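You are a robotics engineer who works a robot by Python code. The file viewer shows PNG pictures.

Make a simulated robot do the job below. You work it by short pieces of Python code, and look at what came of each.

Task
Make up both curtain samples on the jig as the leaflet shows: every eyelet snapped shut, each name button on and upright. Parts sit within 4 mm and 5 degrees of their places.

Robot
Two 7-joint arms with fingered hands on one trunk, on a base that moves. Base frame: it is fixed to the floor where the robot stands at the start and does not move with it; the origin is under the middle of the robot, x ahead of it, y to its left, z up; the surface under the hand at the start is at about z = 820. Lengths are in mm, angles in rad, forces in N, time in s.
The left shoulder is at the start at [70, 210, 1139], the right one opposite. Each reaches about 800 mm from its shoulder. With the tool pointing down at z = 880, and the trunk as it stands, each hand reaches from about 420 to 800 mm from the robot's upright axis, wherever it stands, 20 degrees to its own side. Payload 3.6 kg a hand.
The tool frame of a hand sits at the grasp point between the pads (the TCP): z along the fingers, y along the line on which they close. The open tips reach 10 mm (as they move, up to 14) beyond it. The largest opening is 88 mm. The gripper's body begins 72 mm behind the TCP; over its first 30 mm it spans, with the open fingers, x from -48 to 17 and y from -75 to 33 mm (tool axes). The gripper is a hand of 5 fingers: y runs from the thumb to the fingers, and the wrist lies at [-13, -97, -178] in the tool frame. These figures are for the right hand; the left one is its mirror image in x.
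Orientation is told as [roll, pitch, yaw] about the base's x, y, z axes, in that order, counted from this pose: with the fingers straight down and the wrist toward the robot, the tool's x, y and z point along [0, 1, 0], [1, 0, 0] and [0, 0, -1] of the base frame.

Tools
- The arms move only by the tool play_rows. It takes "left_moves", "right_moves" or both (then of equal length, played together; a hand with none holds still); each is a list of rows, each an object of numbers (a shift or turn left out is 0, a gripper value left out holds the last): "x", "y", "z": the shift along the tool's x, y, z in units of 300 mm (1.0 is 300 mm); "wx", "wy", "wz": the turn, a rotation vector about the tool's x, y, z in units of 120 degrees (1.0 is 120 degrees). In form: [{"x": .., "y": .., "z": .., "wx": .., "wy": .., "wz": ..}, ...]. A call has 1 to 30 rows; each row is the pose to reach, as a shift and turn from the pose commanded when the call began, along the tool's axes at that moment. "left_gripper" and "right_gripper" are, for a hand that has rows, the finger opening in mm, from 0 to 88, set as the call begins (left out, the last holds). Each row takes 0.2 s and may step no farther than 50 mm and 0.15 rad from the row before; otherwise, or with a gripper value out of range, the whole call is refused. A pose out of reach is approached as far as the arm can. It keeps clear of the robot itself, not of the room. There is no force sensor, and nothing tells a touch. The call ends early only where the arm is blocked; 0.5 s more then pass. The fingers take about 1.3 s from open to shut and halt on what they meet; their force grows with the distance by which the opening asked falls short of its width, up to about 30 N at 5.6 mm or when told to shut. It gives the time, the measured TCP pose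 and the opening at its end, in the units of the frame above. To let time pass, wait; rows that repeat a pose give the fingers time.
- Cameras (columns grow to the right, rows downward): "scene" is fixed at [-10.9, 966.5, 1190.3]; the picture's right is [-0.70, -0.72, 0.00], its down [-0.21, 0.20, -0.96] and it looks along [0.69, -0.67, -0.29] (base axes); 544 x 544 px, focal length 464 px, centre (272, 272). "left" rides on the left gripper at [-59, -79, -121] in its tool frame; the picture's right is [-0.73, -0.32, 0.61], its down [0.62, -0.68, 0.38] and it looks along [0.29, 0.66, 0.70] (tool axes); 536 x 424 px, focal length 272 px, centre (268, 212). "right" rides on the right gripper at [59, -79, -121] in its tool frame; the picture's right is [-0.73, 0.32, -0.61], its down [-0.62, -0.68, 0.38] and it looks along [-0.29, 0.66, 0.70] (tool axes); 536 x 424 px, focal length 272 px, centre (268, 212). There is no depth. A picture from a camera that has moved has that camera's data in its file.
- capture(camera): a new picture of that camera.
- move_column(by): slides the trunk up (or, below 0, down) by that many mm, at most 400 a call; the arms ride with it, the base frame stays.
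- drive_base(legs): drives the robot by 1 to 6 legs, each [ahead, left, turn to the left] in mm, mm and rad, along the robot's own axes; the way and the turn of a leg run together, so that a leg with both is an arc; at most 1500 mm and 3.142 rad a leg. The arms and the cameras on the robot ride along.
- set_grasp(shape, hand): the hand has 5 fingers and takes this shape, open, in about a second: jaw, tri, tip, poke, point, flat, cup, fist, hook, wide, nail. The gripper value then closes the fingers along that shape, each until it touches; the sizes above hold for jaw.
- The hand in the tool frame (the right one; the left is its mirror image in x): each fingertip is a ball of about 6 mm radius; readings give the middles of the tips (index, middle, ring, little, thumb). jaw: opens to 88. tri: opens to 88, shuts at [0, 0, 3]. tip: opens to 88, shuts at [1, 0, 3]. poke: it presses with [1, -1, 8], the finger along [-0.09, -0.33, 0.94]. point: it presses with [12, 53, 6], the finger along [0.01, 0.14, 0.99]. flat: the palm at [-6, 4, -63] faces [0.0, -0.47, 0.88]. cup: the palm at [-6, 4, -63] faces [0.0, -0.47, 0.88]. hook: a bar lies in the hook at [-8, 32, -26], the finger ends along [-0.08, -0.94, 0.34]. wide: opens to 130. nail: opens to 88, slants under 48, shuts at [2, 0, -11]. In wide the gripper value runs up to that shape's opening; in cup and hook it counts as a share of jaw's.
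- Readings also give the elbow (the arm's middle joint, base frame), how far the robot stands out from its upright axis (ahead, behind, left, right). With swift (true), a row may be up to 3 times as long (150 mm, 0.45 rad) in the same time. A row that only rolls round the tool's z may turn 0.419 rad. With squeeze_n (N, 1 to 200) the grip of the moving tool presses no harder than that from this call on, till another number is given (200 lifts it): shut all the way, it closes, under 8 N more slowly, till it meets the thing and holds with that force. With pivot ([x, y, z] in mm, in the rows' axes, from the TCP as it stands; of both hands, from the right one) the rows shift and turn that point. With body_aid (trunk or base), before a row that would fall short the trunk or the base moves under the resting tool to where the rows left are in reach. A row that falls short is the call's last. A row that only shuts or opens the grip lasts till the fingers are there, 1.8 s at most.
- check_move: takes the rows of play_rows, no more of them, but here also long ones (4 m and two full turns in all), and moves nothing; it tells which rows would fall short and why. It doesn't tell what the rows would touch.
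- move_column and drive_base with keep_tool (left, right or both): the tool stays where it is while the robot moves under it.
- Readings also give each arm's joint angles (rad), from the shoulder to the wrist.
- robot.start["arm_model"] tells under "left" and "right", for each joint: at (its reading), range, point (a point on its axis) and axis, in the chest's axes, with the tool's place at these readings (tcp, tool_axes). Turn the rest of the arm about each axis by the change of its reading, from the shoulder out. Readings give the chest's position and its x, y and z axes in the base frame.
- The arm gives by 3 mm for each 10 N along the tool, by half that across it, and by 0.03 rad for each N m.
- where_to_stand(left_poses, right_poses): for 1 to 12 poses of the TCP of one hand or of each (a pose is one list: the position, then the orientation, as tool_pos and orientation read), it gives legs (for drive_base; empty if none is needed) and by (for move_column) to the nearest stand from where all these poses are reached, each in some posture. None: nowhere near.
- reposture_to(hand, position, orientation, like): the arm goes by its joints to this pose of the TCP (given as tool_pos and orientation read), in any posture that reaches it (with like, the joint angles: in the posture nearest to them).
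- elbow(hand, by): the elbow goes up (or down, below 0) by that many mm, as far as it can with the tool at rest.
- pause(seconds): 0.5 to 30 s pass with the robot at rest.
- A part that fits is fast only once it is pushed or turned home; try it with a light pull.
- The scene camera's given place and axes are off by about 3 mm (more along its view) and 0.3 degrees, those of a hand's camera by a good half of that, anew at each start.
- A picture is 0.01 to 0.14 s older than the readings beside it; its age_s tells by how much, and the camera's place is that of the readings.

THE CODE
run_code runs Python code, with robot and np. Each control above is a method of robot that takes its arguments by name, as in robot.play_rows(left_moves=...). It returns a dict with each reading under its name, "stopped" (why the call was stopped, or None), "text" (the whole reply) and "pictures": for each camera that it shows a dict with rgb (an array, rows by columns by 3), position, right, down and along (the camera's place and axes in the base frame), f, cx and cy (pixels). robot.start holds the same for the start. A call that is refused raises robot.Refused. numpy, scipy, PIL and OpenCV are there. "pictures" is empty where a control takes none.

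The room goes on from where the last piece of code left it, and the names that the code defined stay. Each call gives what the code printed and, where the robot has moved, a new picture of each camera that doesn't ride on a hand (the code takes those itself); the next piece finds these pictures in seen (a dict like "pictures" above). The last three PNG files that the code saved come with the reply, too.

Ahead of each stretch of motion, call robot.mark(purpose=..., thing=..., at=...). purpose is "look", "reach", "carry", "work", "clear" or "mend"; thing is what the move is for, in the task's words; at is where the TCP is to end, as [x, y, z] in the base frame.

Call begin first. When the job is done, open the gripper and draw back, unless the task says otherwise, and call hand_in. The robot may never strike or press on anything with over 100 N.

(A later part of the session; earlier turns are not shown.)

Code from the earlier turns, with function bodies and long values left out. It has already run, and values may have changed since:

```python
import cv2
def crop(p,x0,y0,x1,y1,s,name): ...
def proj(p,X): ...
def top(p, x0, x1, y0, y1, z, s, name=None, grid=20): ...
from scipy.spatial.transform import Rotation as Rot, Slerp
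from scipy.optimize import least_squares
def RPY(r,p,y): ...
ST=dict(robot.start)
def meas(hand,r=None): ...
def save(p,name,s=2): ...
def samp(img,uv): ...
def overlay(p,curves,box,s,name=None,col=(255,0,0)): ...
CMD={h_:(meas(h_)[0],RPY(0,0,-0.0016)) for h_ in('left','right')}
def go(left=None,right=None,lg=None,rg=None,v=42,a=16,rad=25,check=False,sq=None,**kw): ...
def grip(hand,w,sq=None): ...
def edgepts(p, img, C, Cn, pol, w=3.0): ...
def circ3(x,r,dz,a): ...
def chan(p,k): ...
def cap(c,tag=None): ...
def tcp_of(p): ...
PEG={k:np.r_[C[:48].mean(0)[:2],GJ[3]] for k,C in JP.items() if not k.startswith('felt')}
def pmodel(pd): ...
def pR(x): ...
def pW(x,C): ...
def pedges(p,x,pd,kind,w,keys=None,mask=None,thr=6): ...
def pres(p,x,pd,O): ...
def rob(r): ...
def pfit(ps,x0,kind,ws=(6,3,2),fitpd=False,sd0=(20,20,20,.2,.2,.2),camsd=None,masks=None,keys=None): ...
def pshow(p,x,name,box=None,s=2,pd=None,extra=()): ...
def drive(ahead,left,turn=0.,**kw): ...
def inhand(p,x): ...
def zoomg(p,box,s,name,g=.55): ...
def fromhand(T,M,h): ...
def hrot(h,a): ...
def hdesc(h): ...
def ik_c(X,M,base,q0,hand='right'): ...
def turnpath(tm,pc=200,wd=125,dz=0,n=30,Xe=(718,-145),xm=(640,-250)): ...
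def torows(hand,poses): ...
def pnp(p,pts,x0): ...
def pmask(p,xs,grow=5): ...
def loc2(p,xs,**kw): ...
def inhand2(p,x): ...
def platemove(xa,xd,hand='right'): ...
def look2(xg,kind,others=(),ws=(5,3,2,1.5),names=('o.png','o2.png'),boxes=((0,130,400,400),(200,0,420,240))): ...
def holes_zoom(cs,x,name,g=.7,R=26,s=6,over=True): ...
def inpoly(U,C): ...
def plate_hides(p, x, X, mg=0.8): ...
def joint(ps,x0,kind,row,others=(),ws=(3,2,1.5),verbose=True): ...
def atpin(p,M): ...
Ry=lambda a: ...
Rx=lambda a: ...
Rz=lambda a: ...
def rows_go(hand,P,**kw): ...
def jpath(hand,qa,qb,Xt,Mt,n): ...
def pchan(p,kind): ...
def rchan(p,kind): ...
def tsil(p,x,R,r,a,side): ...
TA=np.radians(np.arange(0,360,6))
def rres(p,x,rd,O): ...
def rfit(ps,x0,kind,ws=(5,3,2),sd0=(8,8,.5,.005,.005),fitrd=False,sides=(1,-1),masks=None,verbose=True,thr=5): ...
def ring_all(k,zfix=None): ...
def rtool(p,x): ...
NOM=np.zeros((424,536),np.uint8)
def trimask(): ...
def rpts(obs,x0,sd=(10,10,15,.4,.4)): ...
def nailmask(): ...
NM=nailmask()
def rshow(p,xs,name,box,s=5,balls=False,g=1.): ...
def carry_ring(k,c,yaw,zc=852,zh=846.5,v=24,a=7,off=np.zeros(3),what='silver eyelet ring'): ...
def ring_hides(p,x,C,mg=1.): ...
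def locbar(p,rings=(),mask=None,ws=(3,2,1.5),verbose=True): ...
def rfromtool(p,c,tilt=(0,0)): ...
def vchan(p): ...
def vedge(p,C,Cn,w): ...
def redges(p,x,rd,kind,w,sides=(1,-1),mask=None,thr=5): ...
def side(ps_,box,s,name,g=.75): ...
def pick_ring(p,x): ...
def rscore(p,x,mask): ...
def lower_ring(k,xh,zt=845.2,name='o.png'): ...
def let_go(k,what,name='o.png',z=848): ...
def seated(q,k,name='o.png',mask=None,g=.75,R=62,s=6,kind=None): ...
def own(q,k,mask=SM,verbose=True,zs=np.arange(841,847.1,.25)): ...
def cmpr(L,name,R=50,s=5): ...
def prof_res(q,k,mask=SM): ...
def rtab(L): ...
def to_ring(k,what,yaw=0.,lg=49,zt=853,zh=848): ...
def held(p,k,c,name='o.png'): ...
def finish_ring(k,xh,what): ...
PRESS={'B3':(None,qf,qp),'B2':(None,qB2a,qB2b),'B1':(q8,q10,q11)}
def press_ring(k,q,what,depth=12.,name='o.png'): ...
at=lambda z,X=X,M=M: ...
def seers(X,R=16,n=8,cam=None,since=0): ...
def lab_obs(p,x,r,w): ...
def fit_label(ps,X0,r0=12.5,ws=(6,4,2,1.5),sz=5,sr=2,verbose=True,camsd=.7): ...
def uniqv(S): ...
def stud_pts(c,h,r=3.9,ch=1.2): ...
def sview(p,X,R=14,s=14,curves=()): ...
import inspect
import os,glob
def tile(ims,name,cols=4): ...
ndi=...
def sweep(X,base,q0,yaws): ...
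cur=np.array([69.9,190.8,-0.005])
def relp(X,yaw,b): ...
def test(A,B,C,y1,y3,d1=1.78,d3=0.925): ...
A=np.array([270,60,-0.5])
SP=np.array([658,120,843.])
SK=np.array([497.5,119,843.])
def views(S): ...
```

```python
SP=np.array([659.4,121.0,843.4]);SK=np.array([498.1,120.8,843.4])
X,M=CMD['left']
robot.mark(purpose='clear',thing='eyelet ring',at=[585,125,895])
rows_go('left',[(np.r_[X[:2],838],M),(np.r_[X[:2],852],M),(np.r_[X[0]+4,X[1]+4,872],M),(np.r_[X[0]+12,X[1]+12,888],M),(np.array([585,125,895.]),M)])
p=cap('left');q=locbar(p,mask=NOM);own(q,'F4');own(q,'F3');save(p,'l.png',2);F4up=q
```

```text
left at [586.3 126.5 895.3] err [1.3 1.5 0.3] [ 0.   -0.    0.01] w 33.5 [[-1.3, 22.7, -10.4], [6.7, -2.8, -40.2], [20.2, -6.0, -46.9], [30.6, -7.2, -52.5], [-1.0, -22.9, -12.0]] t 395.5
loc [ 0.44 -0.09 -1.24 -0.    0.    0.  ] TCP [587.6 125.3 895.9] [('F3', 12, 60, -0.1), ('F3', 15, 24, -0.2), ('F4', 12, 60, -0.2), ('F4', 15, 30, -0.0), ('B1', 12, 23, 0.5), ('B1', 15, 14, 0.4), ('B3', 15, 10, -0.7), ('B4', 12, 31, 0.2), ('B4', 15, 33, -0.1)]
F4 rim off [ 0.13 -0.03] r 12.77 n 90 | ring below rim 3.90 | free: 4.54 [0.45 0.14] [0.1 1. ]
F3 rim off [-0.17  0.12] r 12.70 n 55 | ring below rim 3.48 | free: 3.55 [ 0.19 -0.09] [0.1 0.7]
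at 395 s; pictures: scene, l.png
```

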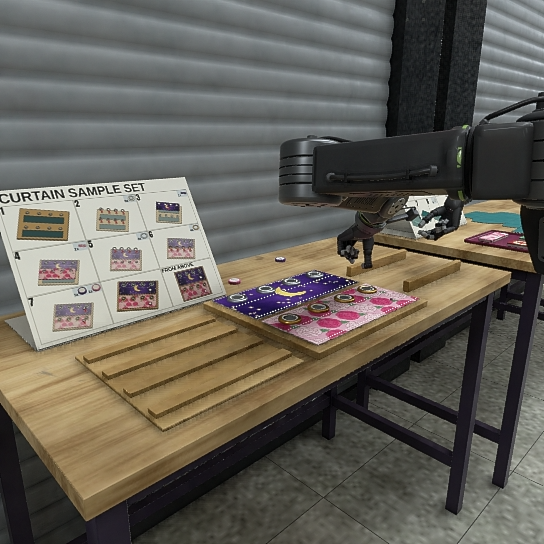

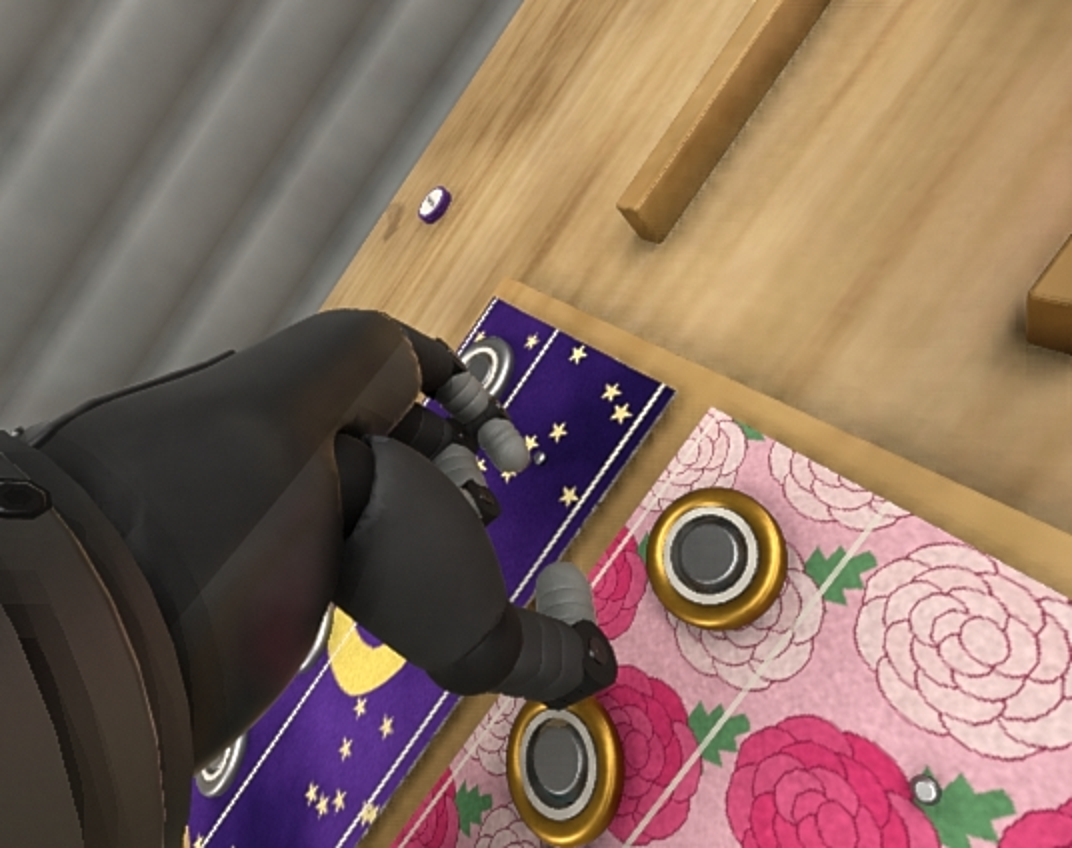

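```python
for k,v in PRESS.items():
    for j,p in enumerate(v):
        if p is None:continue
        print(k,j,np.round(p['TM'][0],1),end=' ')
        own(p,k)
print('--- neighbours')
for k,v in PRESS.items():
    n=k[0]+str(int(k[1])-1)
    if n not in PEG:continue
    for j,p in enumerate(v):
        if p is None:continue
        print('from',k,j,end=' ')
        try: own(p,n)
        except Exception as e: print('x')
```

```text
B3 1 [730.1 194.9 848.3] B3 rim off [0.09 0.33] r 12.76 n 74 | ring below rim 3.03 | free: 3.04 [-0.15  0.36] [-0.   0.3]
B3 2 [730.5 193.4 840.5] B3 rim off [0.08 0.36] r 12.78 n 82 | ring below rim 3.07 | free: 3.06 [ 0.02 -0.  ] [-0.  -0.3]
B2 1 [729.8 277.8 848.7] B2 rim off [0.05 0.2 ] r 12.84 n 73 | ring below rim 2.59 | free: 2.51 [0.08 0.08] [-0.2  0.8]
B2 2 [730.1 277.  841. ] B2 rim off [0.12 0.2 ] r 12.83 n 82 | ring below rim 2.72 | free: 2.59 [0.03 0.  ] [0.6 1.1]
B1 0 [729.6 364.2 840.1] B1 rim off [ 0.13 -0.11] r 12.80 n 82 | ring below rim -1.06 | free: -1.23 [ 0.05 -0.08] [-0.3 -1.1]
B1 1 [729.6 364.1 850.6] B1 rim off [ 0.12 -0.1 ] r 12.83 n 71 | ring below rim 3.16 | free: 2.97 [-0.08 -0.19] [ 0.2 -0.3]
B1 2 [729.5 363.  841.1] B1 rim off [ 0.14 -0.1 ] r 12.83 n 82 | ring below rim 3.65 | free: 3.31 [ 0.07 -0.07] [ 0.1 -1.6]
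B4 0 [729.7 111.5 838.2] B4 rim off [ 0.08 -0.04] r 12.69 n 78 | ring below rim 1.52 | free: 1.10 [-0.02 -0.44] [-0.2 -0.2]
B4 1 [729.7 111.2 847.8] B4 rim off [-0.09 -0.01] r 12.72 n 81 | ring below rim 4.36 | free: 4.27 [-0.21 -0.04] [ 0.6 -0.8]
B4 2 [731.3 109.1 839.9] B4 rim off [-0.01 -0.06] r 12.72 n 80 | ring below rim 3.46 | free: 3.52 [ 0.11 -0.01] [-0.  -0.6]
F1 0 [568.  362.3 837.5] F1 rim off [-0.42 -0.63] r 12.83 n 82 | ring below rim 1.17 | free: 1.09 [-0.    0.06] [ 0.5 -0.2]
F1 1 [567.5 363.5 849.1] F1 rim off [-0.29 -0.25] r 12.82 n 77 | ring below rim 4.30 | free: 4.27 [-0.21  0.23] [ 0.2 -0. ]
F1 2 [570.  363.7 841.1] F1 rim off [-0.12 -0.42] r 12.86 n 81 | ring below rim 3.48 | free: 3.36 [-0.09  0.18] [ 0.6 -0.4]
F2 0 [567.8 280.4 838.6] F2 rim off [0.07 0.01] r 12.87 n 88 | ring below rim 1.24 | free: 0.73 [-0.13 -0.05] [ 0.8 -0.9]
F2 1 [567.2 280.2 848.9] F2 rim off [-0.02 -0.04] r 12.81 n 84 | ring below rim 4.04 | free: 4.33 [-0.05  0.32] [0.2 0.2]
F2 2 [570.  278.1 841. ] F2 rim off [-0.1 -0.1] r 12.84 n 82 | ring below rim 3.75 | free: 3.98 [-0.06  0.26] [-0.1  0.1]
F3 0 [568.3 196.1 838. ] F3 rim off [-0.15 -0.14] r 12.83 n 86 | ring below rim 0.60 | free: 0.81 [-0.05  0.35] [0.  0.1]
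F3 1 [568.5 196.  848.5] F3 rim off [-0.15 -0.15] r 12.77 n 83 | ring below rim 4.08 | free: 4.36 [0.13 0.28] [-0.2  0.1]
F3 2 [570.6 193.9 840.6] F3 rim off [-0.37 -0.03] r 12.80 n 79 | ring below rim 3.46 | free: 3.63 [0.02 0.24] [0.  0.2]
F4 0 [567.7 106.9 838.7] F4 rim off [0.05 0.15] r 12.81 n 76 | ring below rim 0.73 | free: 0.89 [-0.01  0.41] [ 0.5 -0.4]
F4 1 [567.7 106.6 848.9] F4 rim off [-0.03  0.07] r 12.78 n 77 | ring below rim 3.95 | free: 4.21 [0.06 0.49] [0.  0.2]
F4 2 [569.3 108.3 840.8] F4 rim off [0.03 0.13] r 12.79 n 87 | ring below rim 3.22 | free: 3.08 [-0.09  0.33] [0.9 0.1]
--- neighbours
from B3 1 B2 rim off [-0.06 -0.19] r 12.76 n 78 | ring below rim 3.11 | free: 2.70 [-0.    0.06] [-1.3  1.1]
from B3 2 B2 rim off [-0.02 -0.14] r 12.79 n 90 | ring below rim 3.07 | free: 2.80 [-0.01  0.06] [-1.   0.5]
from B2 1 B1 rim off [ 0.23 -0.35] r 12.91 n 54 | ring below rim 2.94 | free: 3.12 [-0.29  0.11] [ 0.6 -0.2]
from B2 2 B1 rim off [ 0.11 -0.25] r 12.81 n 51 | ring below rim 3.01 | free: 3.01 [-0.21  0.08] [ 0.4 -0.7]
from B4 0 B3 rim off [-0.12 -0.02] r 12.66 n 90 | ring below rim 3.15 | free: 3.12 [0.07 0.01] [-0.2  0.7]
from B4 1 B3 rim off [0.01 0.  ] r 12.69 n 90 | ring below rim 3.16 | free: 3.14 [0.01 0.05] [-0.4  0.3]
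from B4 2 B3 rim off [0.03 0.05] r 12.70 n 90 | ring below rim 3.09 | free: 3.08 [0.01 0.01] [0.  0.5]
from F2 0 F1 rim off [ 0.1  -0.23] r 12.79 n 43 | ring below rim 3.17 | free: 3.25 [ 0.1  -0.03] [-0.4  0.3]
from F2 1 F1 rim off [ 0.03 -0.21] r 12.74 n 48 | ring below rim 3.37 | free: 3.30 [ 0.17 -0.06] [-0.3  0.6]
from F2 2 F1 rim off [ 0.15 -0.04] r 12.75 n 58 | ring below rim 3.21 | free: 3.21 [ 0.11 -0.04] [-0.5  0.1]
from F3 0 F2 rim off [ 0.81 -0.24] r 12.73 n 81 | ring below rim 3.31 | free: 3.18 [ 0.05 -0.01] [-0.9  0.4]
from F3 1 F2 rim off [ 0.93 -0.12] r 12.77 n 68 | ring below rim 3.35 | free: 3.19 [0.02 0.01] [-0.7  0.6]
from F3 2 F2 rim off [ 0.48 -0.01] r 12.72 n 90 | ring below rim 3.37 | free: 3.23 [0.04 0.03] [-0.7  0.9]
from F4 0 F3 rim off [ 0.04 -0.04] r 12.77 n 90 | ring below rim 3.34 | free: 3.36 [-0.08  0.14] [-0.1  0.6]
from F4 1 F3 rim off [-0.   -0.03] r 12.76 n 90 | ring below rim 3.35 | free: 3.40 [-0.05  0.12] [-0.1  0.6]
from F4 2 F3 rim off [ 0.05 -0.05] r 12.78 n 90 | ring below rim 3.39 | free: 3.40 [-0.06  0.13] [-0.1  0.6]
at 395 s; pictures: none, as the robot has not moved
```

```python
def leg_to(t):
    b=np.array(ST['robot x, y, heading']);th=t[2]-b[2]
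    d=Rot.from_rotvec([0,0,-b[2]]).as_matrix()[:2,:2]@(np.array(t[:2])-b[:2])
    if abs(th)<1e-3:return [float(d[0]),float(d[1]),0.]
    V=np.array([[np.sin(th),-(1-np.cos(th))],[1-np.cos(th),np.sin(th)]])/th
    a=np.linalg.solve(V,d);return [float(a[0]),float(a[1]),float(th)]
L=leg_to([260,65,-0.5]);print(L)
robot.mark(purpose='reach',thing='purple name button',at=[680,-240,895])
r=drive(*L);print(r['stopped'],r['robot x, y, heading'],r['left_joint angles'],r['left_elbow'],r['stands out'])
p=cap('left');save(p,'l.png',2)
```

```text
[217.7160878701474, -75.08338247068386, -0.495]
left cmd [ 686.53 -236.61  895.  ] meas [ 687.56 -236.64  895.46]
right cmd [ 553.62 -455.35  950.  ] meas [ 554.12 -456.08  950.61]
chest [265.4, 61.8, 1163.5] dyaw -0.4954466113393194 t 398.0
None [266.7, 60.9, -0.494] [1.484, 0.271, -1.754, 1.738, 0.805, -1.164, 1.342] [715.5, 118.8, 1130.3] [568.0, 267.0, 322.0, 571.0]
at 398 s; pictures: scene, l.png
```

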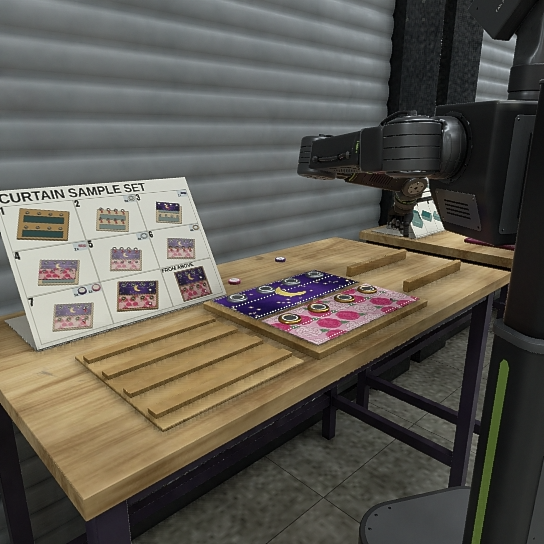

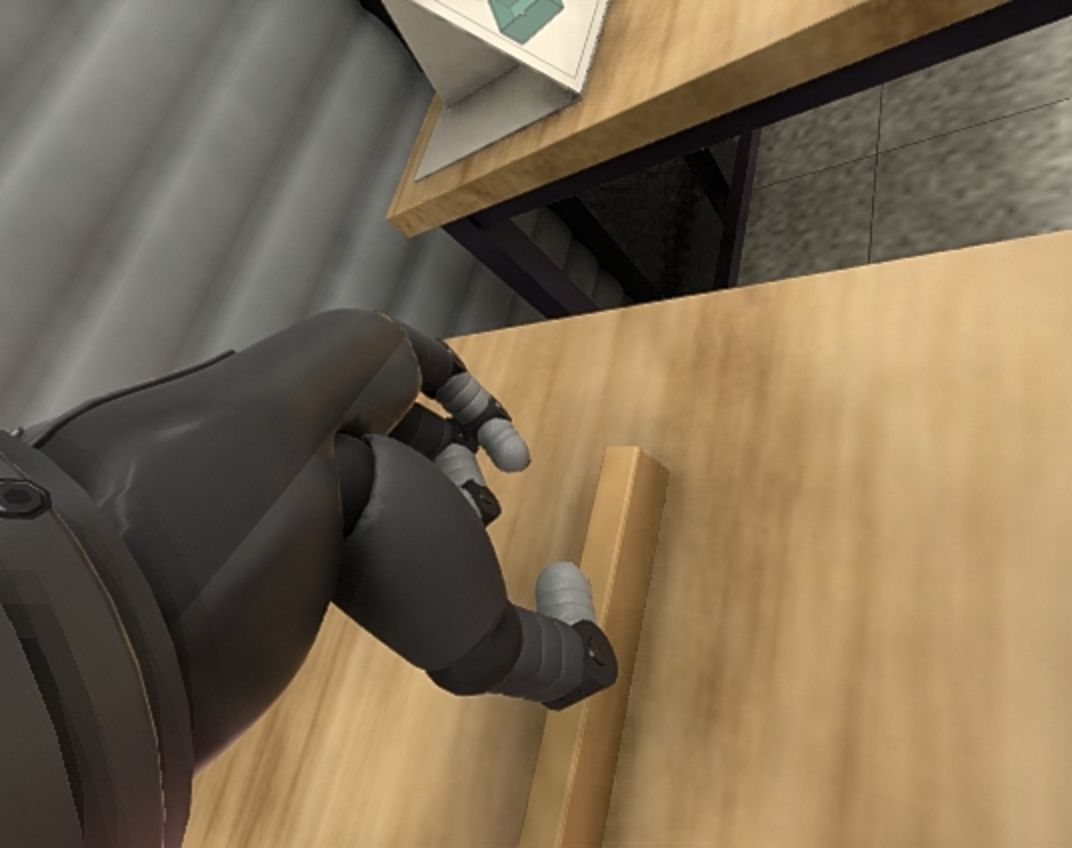

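```python
Bp=np.array([939.,21.8,829.])
W=[(np.array([900,-12,890.]),RPY(0,0,-1.1)),(np.array([939,24,858.]),RPY(0,0,-1.2))]
r=go(left=W,check=True)
if 'every row is in reach' in r['text']:
    robot.mark(purpose='reach',thing='purple name button',at=[939,22,817])
    r=go(left=W,lg=42,sq=6);print(r['left_joint angles'],r['left_elbow'])
    p1=cap('left');save(p1,'l.png',2)
    top(p1,Bp[0]-30,Bp[0]+30,Bp[1]-30,Bp[1]+30,829,12,'t.png',grid=10)
```

```text
every row is in reach
left fingertips at the last pose, as now bent (base frame): [[945.0, 5.0, 868.0], [943.0, 32.0, 898.0], [955.0, 40.0, 905.0], [964.0, 45.0, 910.0], [928.0, 48.0, 870.0]]
left n 12 at [937.4  27.3 858.2] err [-1.6  3.3  0.2] [-0.01  0.    0.01] w 42.6 t 401.6
[1.398, 0.927, -1.724, 1.304, 1.854, -0.656, -0.494] [711.0, 321.3, 1127.1]
at 402 s; pictures: scene, l.png, t.png
```

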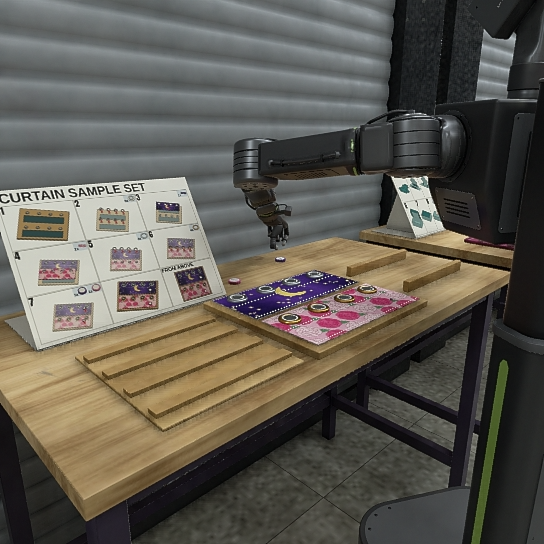

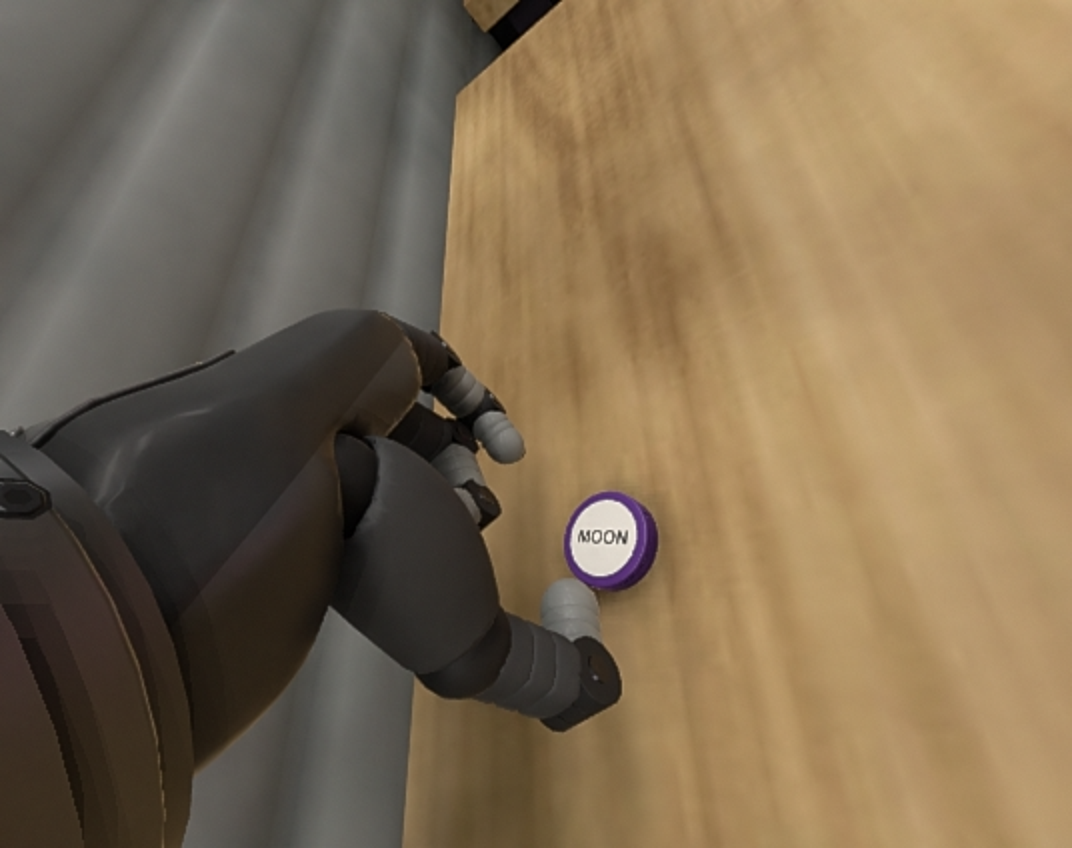

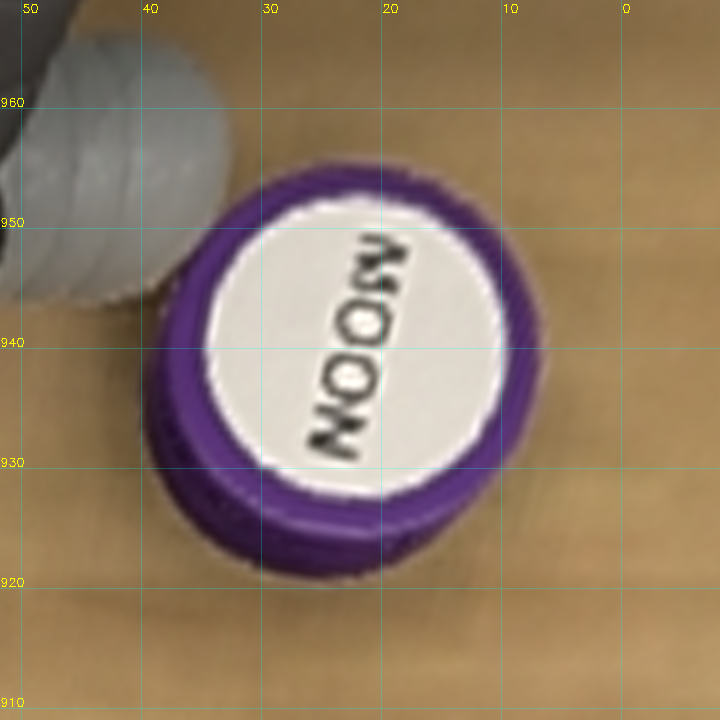

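```python
from PIL import ImageFont,ImageDraw
fs=glob.glob('/usr/share/fonts/**/*.ttf',recursive=True)+glob.glob('/usr/**/*.ttf',recursive=True);print(fs[:10])
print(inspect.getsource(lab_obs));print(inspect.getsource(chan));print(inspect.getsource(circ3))
c,r_=fit_label([p1],np.array([940,22,829.]),12.5,sz=.01,camsd=.01)
crop(p1,276,238,336,302,14,'c.png')
def txt_angle(p,c,guess,s=10,R=11.0,show=None):
    im=top(p,c[0]-14,c[0]+14,c[1]-14,c[1]+14,c[2],s,grid=0).astype(float).mean(2)
    n=im.shape[0];xs=14-(np.arange(n)+.5)/s;Xg,Yg=np.meshgrid(xs,xs,indexing='ij')
    m=np.hypot(Xg,Yg)<R;bg=np.median(im[m]);w=np.clip(bg-im-8,0,None)*m
    best=[]
    for th in np.arange(guess-20,guess+20,.25):
        a=np.radians(th);t=-Xg*np.sin(a)+Yg*np.cos(a);l=Xg*np.cos(a)+Yg*np.sin(a)
        ww=w*(abs(t)<4.5);mu=(ww*t).sum()/ww.sum();ml=(ww*l).sum()/ww.sum()
        h=np.histogram(t[m],bins=np.arange(-6,6.01,.1),weights=w[m])[0]/np.maximum(1,np.histogram(t[m],bins=np.arange(-6,6.01,.1))[0])
        h=ndi.gaussian_filter1d(h,2)
        best.append((th,(ww*(t-mu)*(l-ml)).sum()/ww.sum(),(np.diff(h)**2).sum(),mu,ml))
    b=np.array(best);i=np.argmin(abs(b[:,1]));j=np.argmax(ndi.gaussian_filter1d(b[:,2],3))
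    print('text heading: moments %.1f, edges %.1f, centroid off %.2f %.2f'%(b[i,0],b[j,0],b[i,3],b[i,4]))
    return b[i,0],b[j,0]
txt_angle(p1,c,165)
```

```text
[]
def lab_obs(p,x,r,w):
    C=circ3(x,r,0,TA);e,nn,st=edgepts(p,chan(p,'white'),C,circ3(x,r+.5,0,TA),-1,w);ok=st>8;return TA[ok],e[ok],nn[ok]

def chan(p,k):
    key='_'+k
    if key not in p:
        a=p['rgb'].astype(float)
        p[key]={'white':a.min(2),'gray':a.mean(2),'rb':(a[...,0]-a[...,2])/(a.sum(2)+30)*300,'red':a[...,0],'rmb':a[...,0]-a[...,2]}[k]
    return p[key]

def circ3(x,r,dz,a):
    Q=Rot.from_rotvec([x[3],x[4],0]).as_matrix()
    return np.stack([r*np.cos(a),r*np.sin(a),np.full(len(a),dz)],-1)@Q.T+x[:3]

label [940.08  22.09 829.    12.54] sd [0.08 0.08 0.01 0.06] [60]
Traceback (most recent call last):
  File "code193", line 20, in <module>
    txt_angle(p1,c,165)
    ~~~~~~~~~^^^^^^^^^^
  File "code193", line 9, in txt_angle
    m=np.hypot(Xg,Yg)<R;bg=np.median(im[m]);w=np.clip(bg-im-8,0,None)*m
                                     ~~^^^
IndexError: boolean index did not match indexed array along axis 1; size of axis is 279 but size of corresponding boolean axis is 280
at 402 s; pictures: c.png
```

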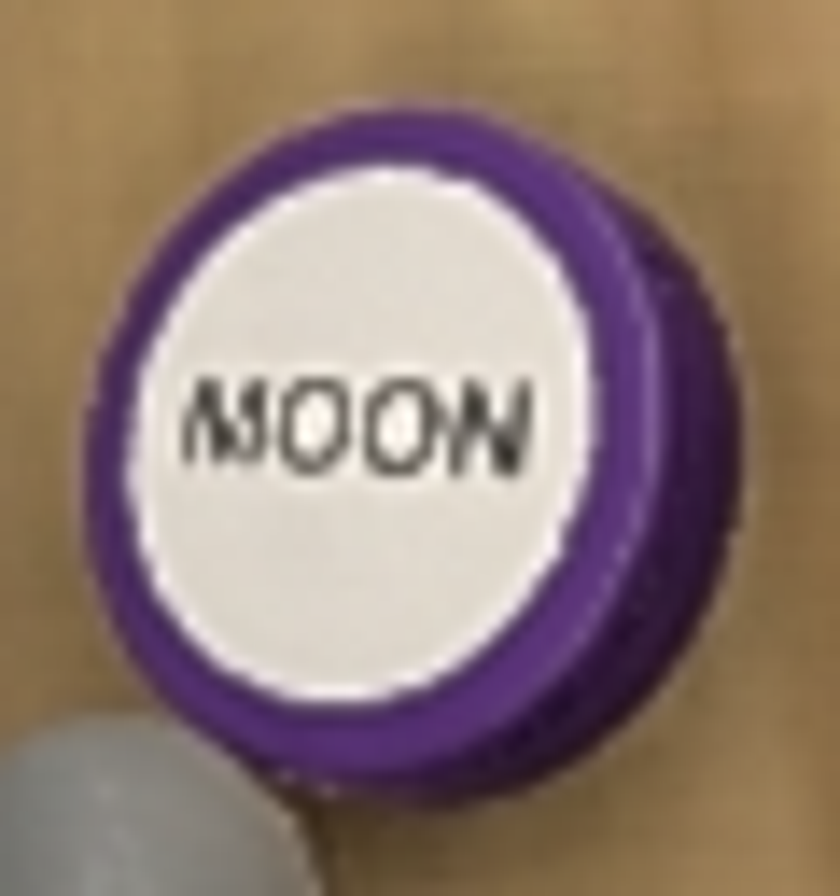

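```python
def rect(p,c,half,s,M=np.eye(3)):
    n=int(round(2*half*s));xs=half-(np.arange(n)+.5)/s;Xg,Yg=np.meshgrid(xs,xs,indexing='ij')
    P=c+np.stack([Xg,Yg,0*Xg],-1)@M.T;uv=proj(p,P).astype(np.float32)-.5
    return cv2.remap(np.ascontiguousarray(p['rgb']),uv[...,0],uv[...,1],cv2.INTER_CUBIC),Xg,Yg
def txt_angle(p,c,guess,s=10,R=11.0,verbose=True):
    im,Xg,Yg=rect(p,c,14,s);im=im.astype(float).mean(2)
    m=np.hypot(Xg,Yg)<R;bg=np.median(im[m]);w=np.clip(bg-im-8,0,None)*m
    best=[]
    for th in np.arange(guess-20,guess+20,.25):
        a=np.radians(th);t=-Xg*np.sin(a)+Yg*np.cos(a);l=Xg*np.cos(a)+Yg*np.sin(a)
        ww=w*(abs(t)<4.5);mu=(ww*t).sum()/ww.sum();ml=(ww*l).sum()/ww.sum()
        h=np.histogram(t[m],bins=np.arange(-6,6.01,.1),weights=w[m])[0]/np.maximum(1,np.histogram(t[m],bins=np.arange(-6,6.01,.1))[0])
        h=ndi.gaussian_filter1d(h,2)
        best.append((th,(ww*(t-mu)*(l-ml)).sum()/ww.sum(),(np.diff(h)**2).sum(),mu,ml))
    b=np.array(best);i=np.argmin(abs(b[:,1]));j=np.argmax(ndi.gaussian_filter1d(b[:,2],3))
    if verbose:print('text heading: moments %.1f, edges %.1f, centroid off %.2f %.2f'%(b[i,0],b[j,0],b[i,3],b[i,4]))
    return b[i,0],b[j,0]
txt_angle(p1,c,165)
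x=np.r_[c,0,0]
g=dict(p1);g['rgb']=np.clip(255*(p1['rgb']/255.)**0.6,0,255).astype(np.uint8)
overlay(g,[circ3(x,12.5,0,TA),circ3(x,15.7,-.5,TA),circ3(x,15.7,-9,TA)],(276,238,336,302),14,'c.png')
crop(g,276,238,336,302,14,'c2.png')
print(tcp_of(p1)[0],meas('left')[0],CMD['left'][0])
```

```text
text heading: moments 165.5, edges 165.5, centroid off 0.08 0.07
[938.67  27.07 858.26] [937.4  27.3 858.2] [939.  24. 858.]
at 402 s; pictures: c.png, c2.png
```

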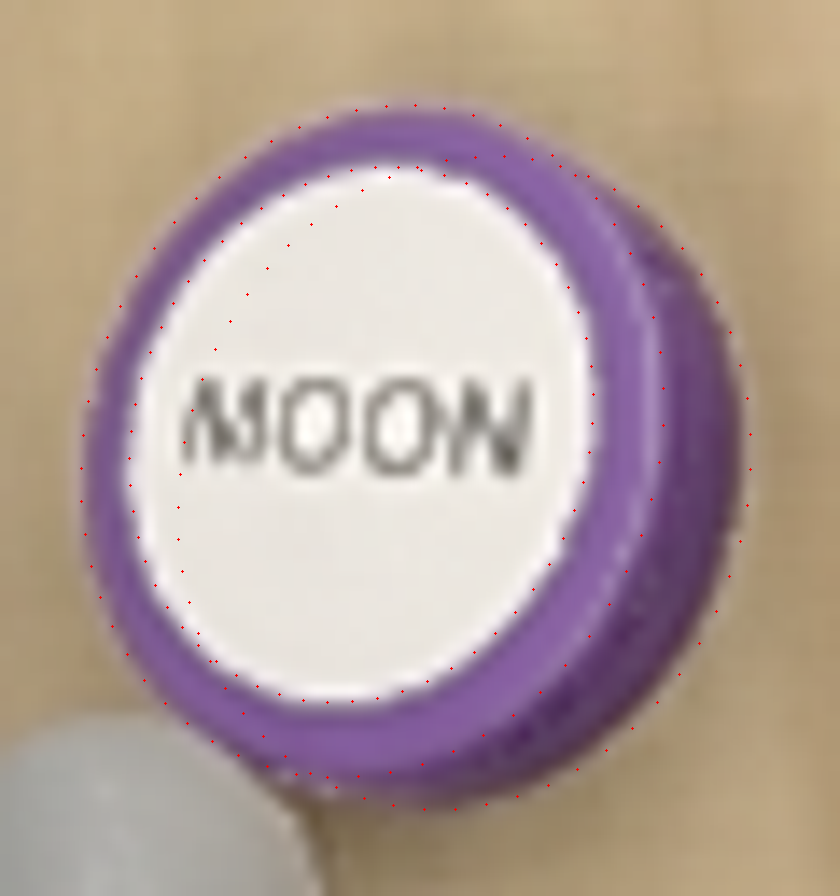

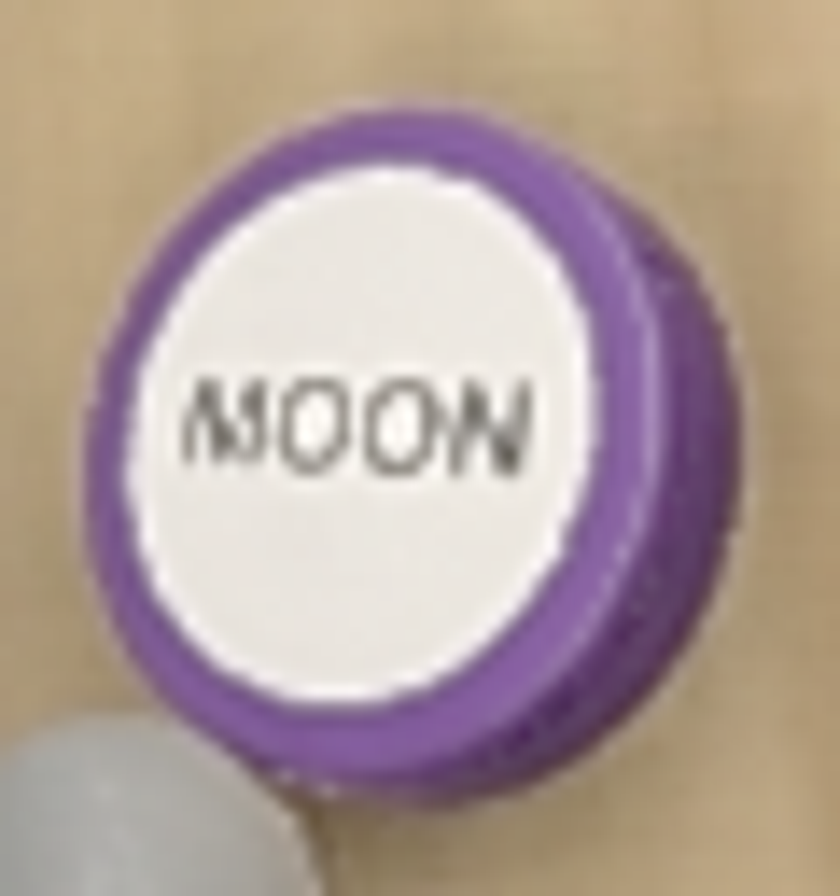

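```python
Bp=c.copy();print(ST['left_fingertips'])
M1=RPY(0,0,-1.6)
err=tcp_of(p1)[0]-CMD['left'][0]
aim=Bp-M1@np.array([-0.6,0.5,0]);X=np.r_[aim[:2]-0.8*err[:2],830]
r=go(left=[(X,M1)],lg=43,a=12);print(r['left_joint angles'],r['left_elbow'],r['left_fingertips'])
p2=cap('left');save(p2,'l.png',2)
c2,r2=fit_label([p2],Bp,12.54,sz=.01,camsd=.01);T,Mm=tcp_of(p2)
print('in tool',Mm.T@(c2-T),T)
c3,r3=fit_label([p2],Bp,12.54,sz=3,sr=.02,camsd=.01);print('in tool (z by size)',Mm.T@(c3-T))
txt_angle(p2,c2,165)
```

```text
[[-1.2, 27.4, -10.2], [6.7, -2.8, -40.2], [20.2, -6.0, -46.9], [30.6, -7.2, -52.5], [-1.8, -28.6, -12.0]]
left n 7 at [940.3  22.6 830.6] err [-0.7  2.5  0.6] [-0.   -0.    0.01] w 43.6 t 403.5
[1.25, 0.771, -1.524, 0.962, 2.101, -0.948, -1.178] [718.0, 276.1, 1090.5] [[-1.4, 28.3, -10.3], [6.7, -2.8, -40.2], [20.2, -6.0, -46.9], [30.6, -7.2, -52.5], [-1.8, -28.6, -12.0]]
label [938.91  22.11 829.    12.47] sd [0.07 0.08 0.01 0.05] [60]
in tool [-1.2  -0.1   1.42] [940.1   21.99 830.42]
label [939.23  21.67 828.33  12.54] sd [0.26 0.35 0.54 0.02] [60]
in tool (z by size) [-0.87  0.33  2.1 ]
text heading: moments 167.2, edges 165.0, centroid off 0.00 -1.87
at 404 s; pictures: scene, l.png
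```

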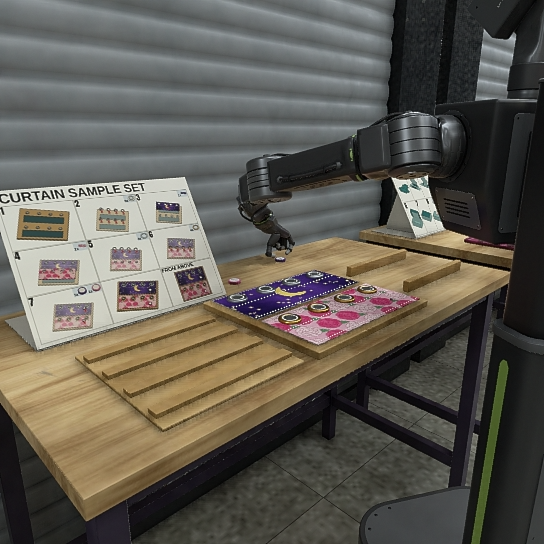

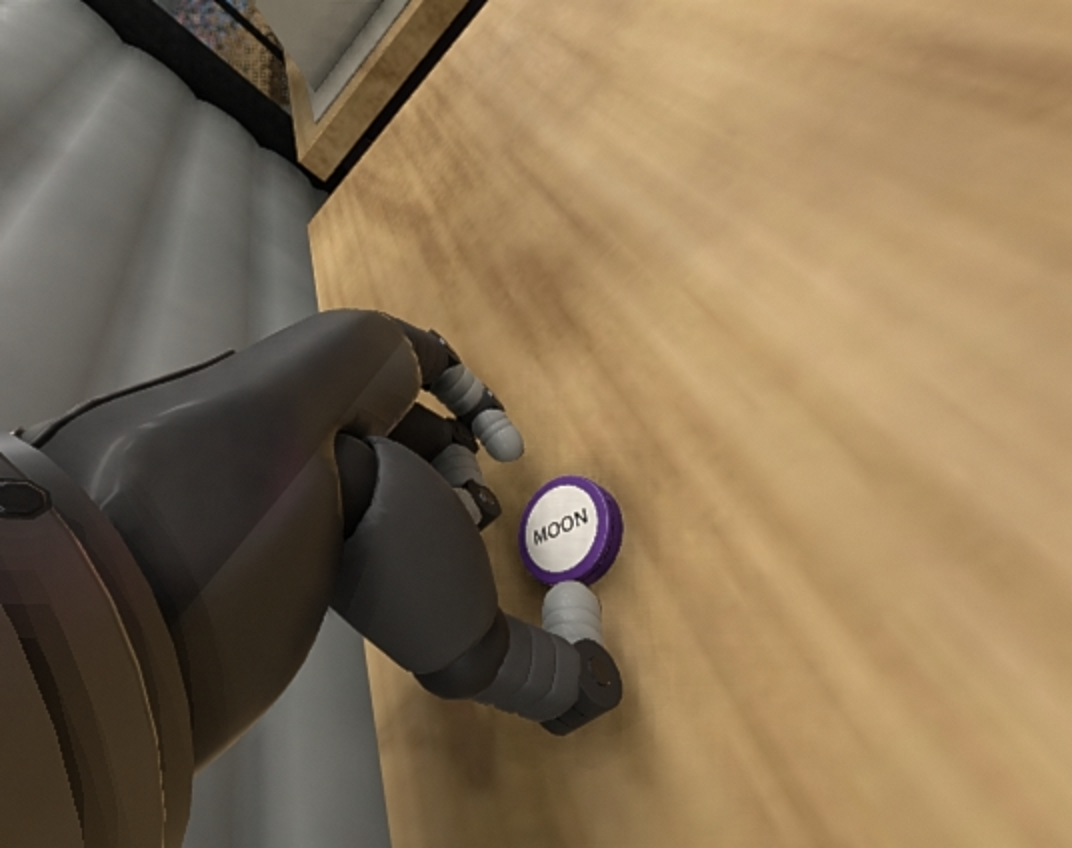

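```python
X,M=CMD['left']
rows_go('left',[(np.r_[X[:2],823],M),(np.r_[X[:2],818],M),(np.r_[X[:2],816.5],M)])
p3=cap('left');c3,r3=fit_label([p3],Bp,12.54,sz=3,sr=.02,camsd=.01);T,Mm=tcp_of(p3);print('in tool',Mm.T@(c3-T),T)
d=Mm.T@(c3-T)
if abs(d[0]+1.1)<1.6:
    grip('left',22,6)
    p4=cap('left');save(p4,'l.png',2);crop(p4,230,205,320,310,9,'c.png')
    c4,r4=fit_label([p4],c3,12.54,sz=3,sr=.02,camsd=.01);T,Mm=tcp_of(p4);print('in tool',Mm.T@(c4-T),T);txt_angle(p4,c4,165)
```

```text
left at [940.   21.4 816.4] err [-1.   1.3 -0.1] [-0.   -0.    0.01] w 43.6 [[-1.4, 28.3, -10.3], [6.7, -2.8, -40.2], [20.2, -6.0, -46.9], [30.6, -7.2, -52.5], [-1.8, -28.6, -12.0]] t 404.5
label [939.8   21.61 828.62  12.54] sd [0.26 0.36 0.49 0.02] [58]
in tool [ -0.76   1.42 -10.76] [940.63  22.99 817.86]
left w 26.2 [[-2.0, 17.5, -11.4], [6.5, -3.5, -44.7], [20.4, -5.9, -51.1], [29.2, -6.1, -56.2], [-1.1, -20.6, -10.7]] [940.0, 21.3, 816.3] t 406.2
label [939.2   23.52 829.32  12.54] sd [0.25 0.34 0.47 0.02] [60]
in tool [ -1.41  -0.55 -11.58] [940.64  22.92 817.75]
text heading: moments 167.5, edges 165.2, centroid off -0.07 -3.76
at 406 s; pictures: scene, l.png, c.png
```

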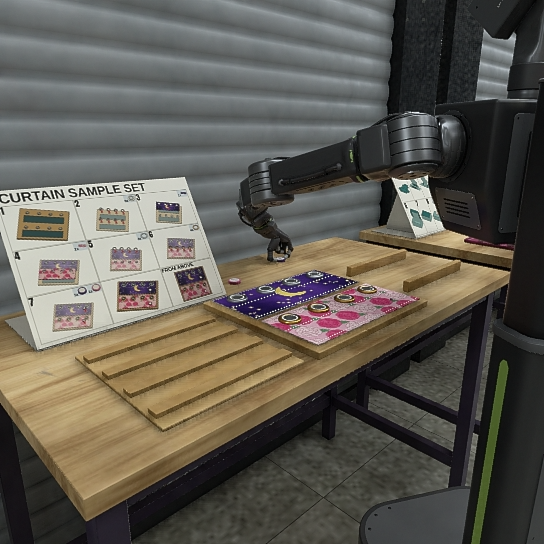

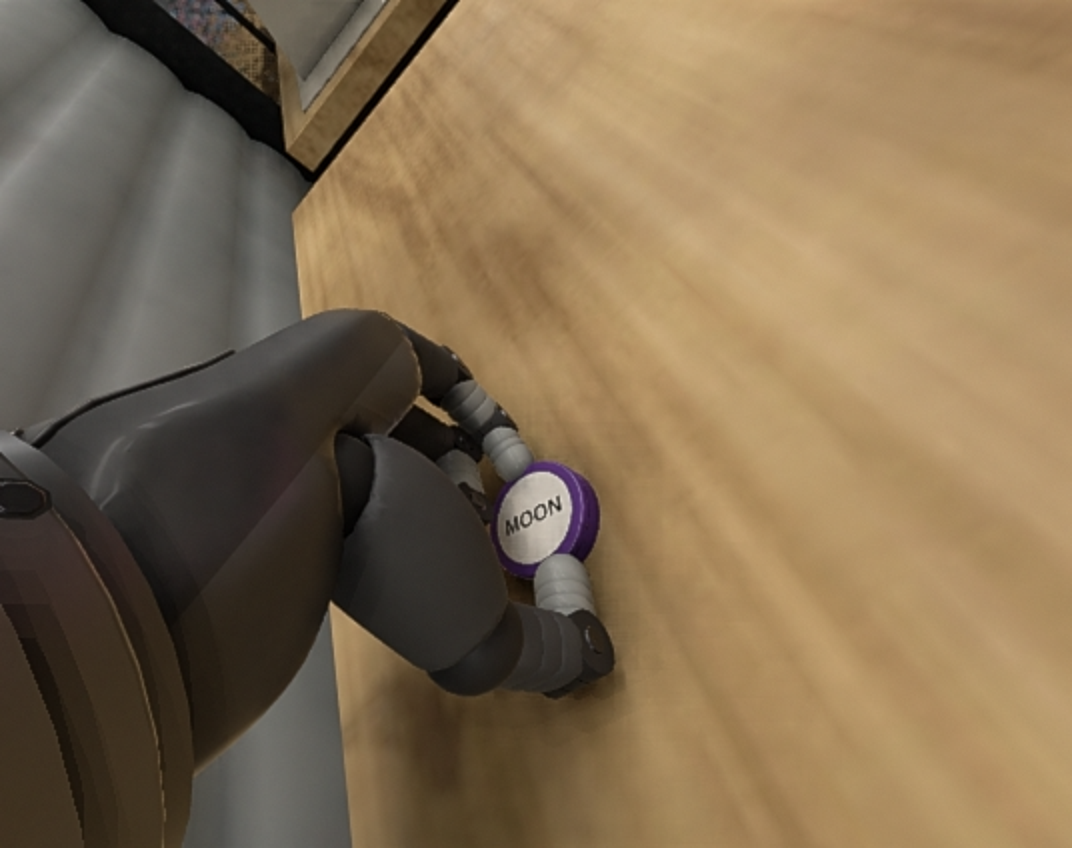

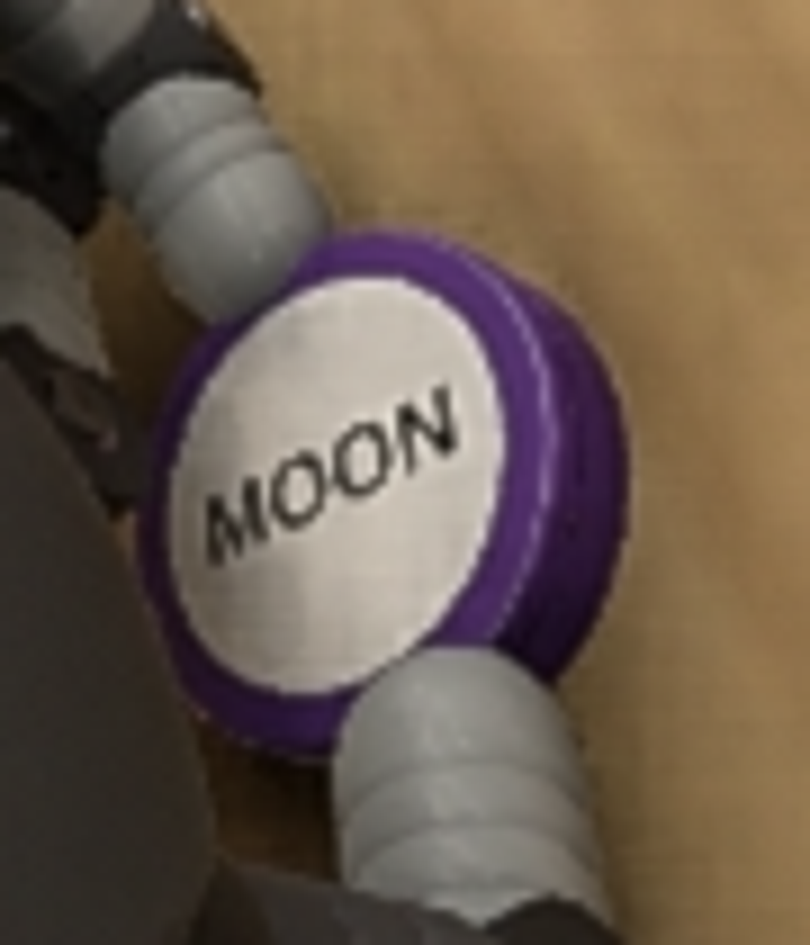

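```python
def fit_lab5(p,x0,r=12.54,ws=(3,2,1.5),mask=None,sd=(5,5,4,.2,.2),verbose=True):
    x=np.array(x0,float);x0=x.copy();a=np.radians(np.arange(0,360,3));ch=chan(p,'white')
    for w in ws:
        C=circ3(x,r,0,a);e,nn,st=edgepts(p,ch,C,circ3(x,r+.5,0,a),-1,w);ok=st>12
        u=proj(p,circ3(x,r+1.3,0,a));col=np.stack([samp(p['rgb'][...,i].astype(float),u) for i in range(3)],1)
        ok&=(col.max(1)-col.min(1))>18   # coloured rim outside, not a fingertip
        s=least_squares(lambda x:np.r_[rob(((proj(p,circ3(x,r,0,a[ok]))-e[ok])*nn[ok]).sum(1)/.3),(x-x0)/sd],x,x_scale='jac');x=s.x
    T,Mm=tcp_of(p);n=Rot.from_rotvec([x[3],x[4],0]).apply([0,0,1])
    if verbose:print('label',np.round(x[:3],2),'tilt',np.round(np.degrees(x[3:]),1),'n',ok.sum(),'in tool',np.round(Mm.T@(x[:3]-T),2),np.round(Mm.T@n,3))
    return x
for p in (p1,p2,p3,p4):fit_lab5(p,np.r_[940,22.5,829,0,0],ws=(5,3,2,1.5))
X,M=CMD['left']
robot.mark(purpose='carry',thing='purple name button',at=[659.4,121,837])
rows_go('left',[(np.r_[X[:2],z],M) for z in (822,830,838,846,854,862,868)])
p5=cap('left');save(p5,'l.png',2);crop(p5,230,205,320,310,9,'c.png')
T,Mm=tcp_of(p5);x5=fit_lab5(p5,np.r_[T+Mm@[-1.4,-.5,-11.6],0,0],ws=(5,3,2,1.5));txt_angle(p5,x5[:3],165)
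```

```text
label [940.07  22.09 829.03] tilt [0. 0.] n 120 in tool [-0.52  5.04 29.25] [-0.  0. -1.]
label [939.37  21.45 828.02] tilt [-0.3 -0.1] n 120 in tool [-0.73  0.54  2.41] [ 0. -0. -1.]
label [939.77  21.66 828.7 ] tilt [-0.3  0.3] n 95 in tool [ -0.79   1.36 -10.83] [ 0.01 -0.   -1.  ]
label [939.37  23.35 829.05] tilt [-0.7 -0.3] n 81 in tool [ -1.24  -0.38 -11.3 ] [-0.   -0.01 -1.  ]
left at [939.6  22.  867.1] err [-1.4  1.9 -0.9] [-0.   -0.    0.01] w 26.4 [[-2.1, 18.9, -10.7], [6.6, -1.7, -48.5], [20.3, -5.2, -53.8], [30.6, -5.9, -59.1], [-1.1, -20.6, -10.7]] t 408.1
label [939.93  21.73 879.  ] tilt [ 0.  -0.7] n 79 in tool [ -1.11   0.11 -11.14] [-0.01  0.   -1.  ]
text heading: moments 166.8, edges 166.0, centroid off -0.03 -3.63
at 408 s; pictures: scene, l.png, c.png
```

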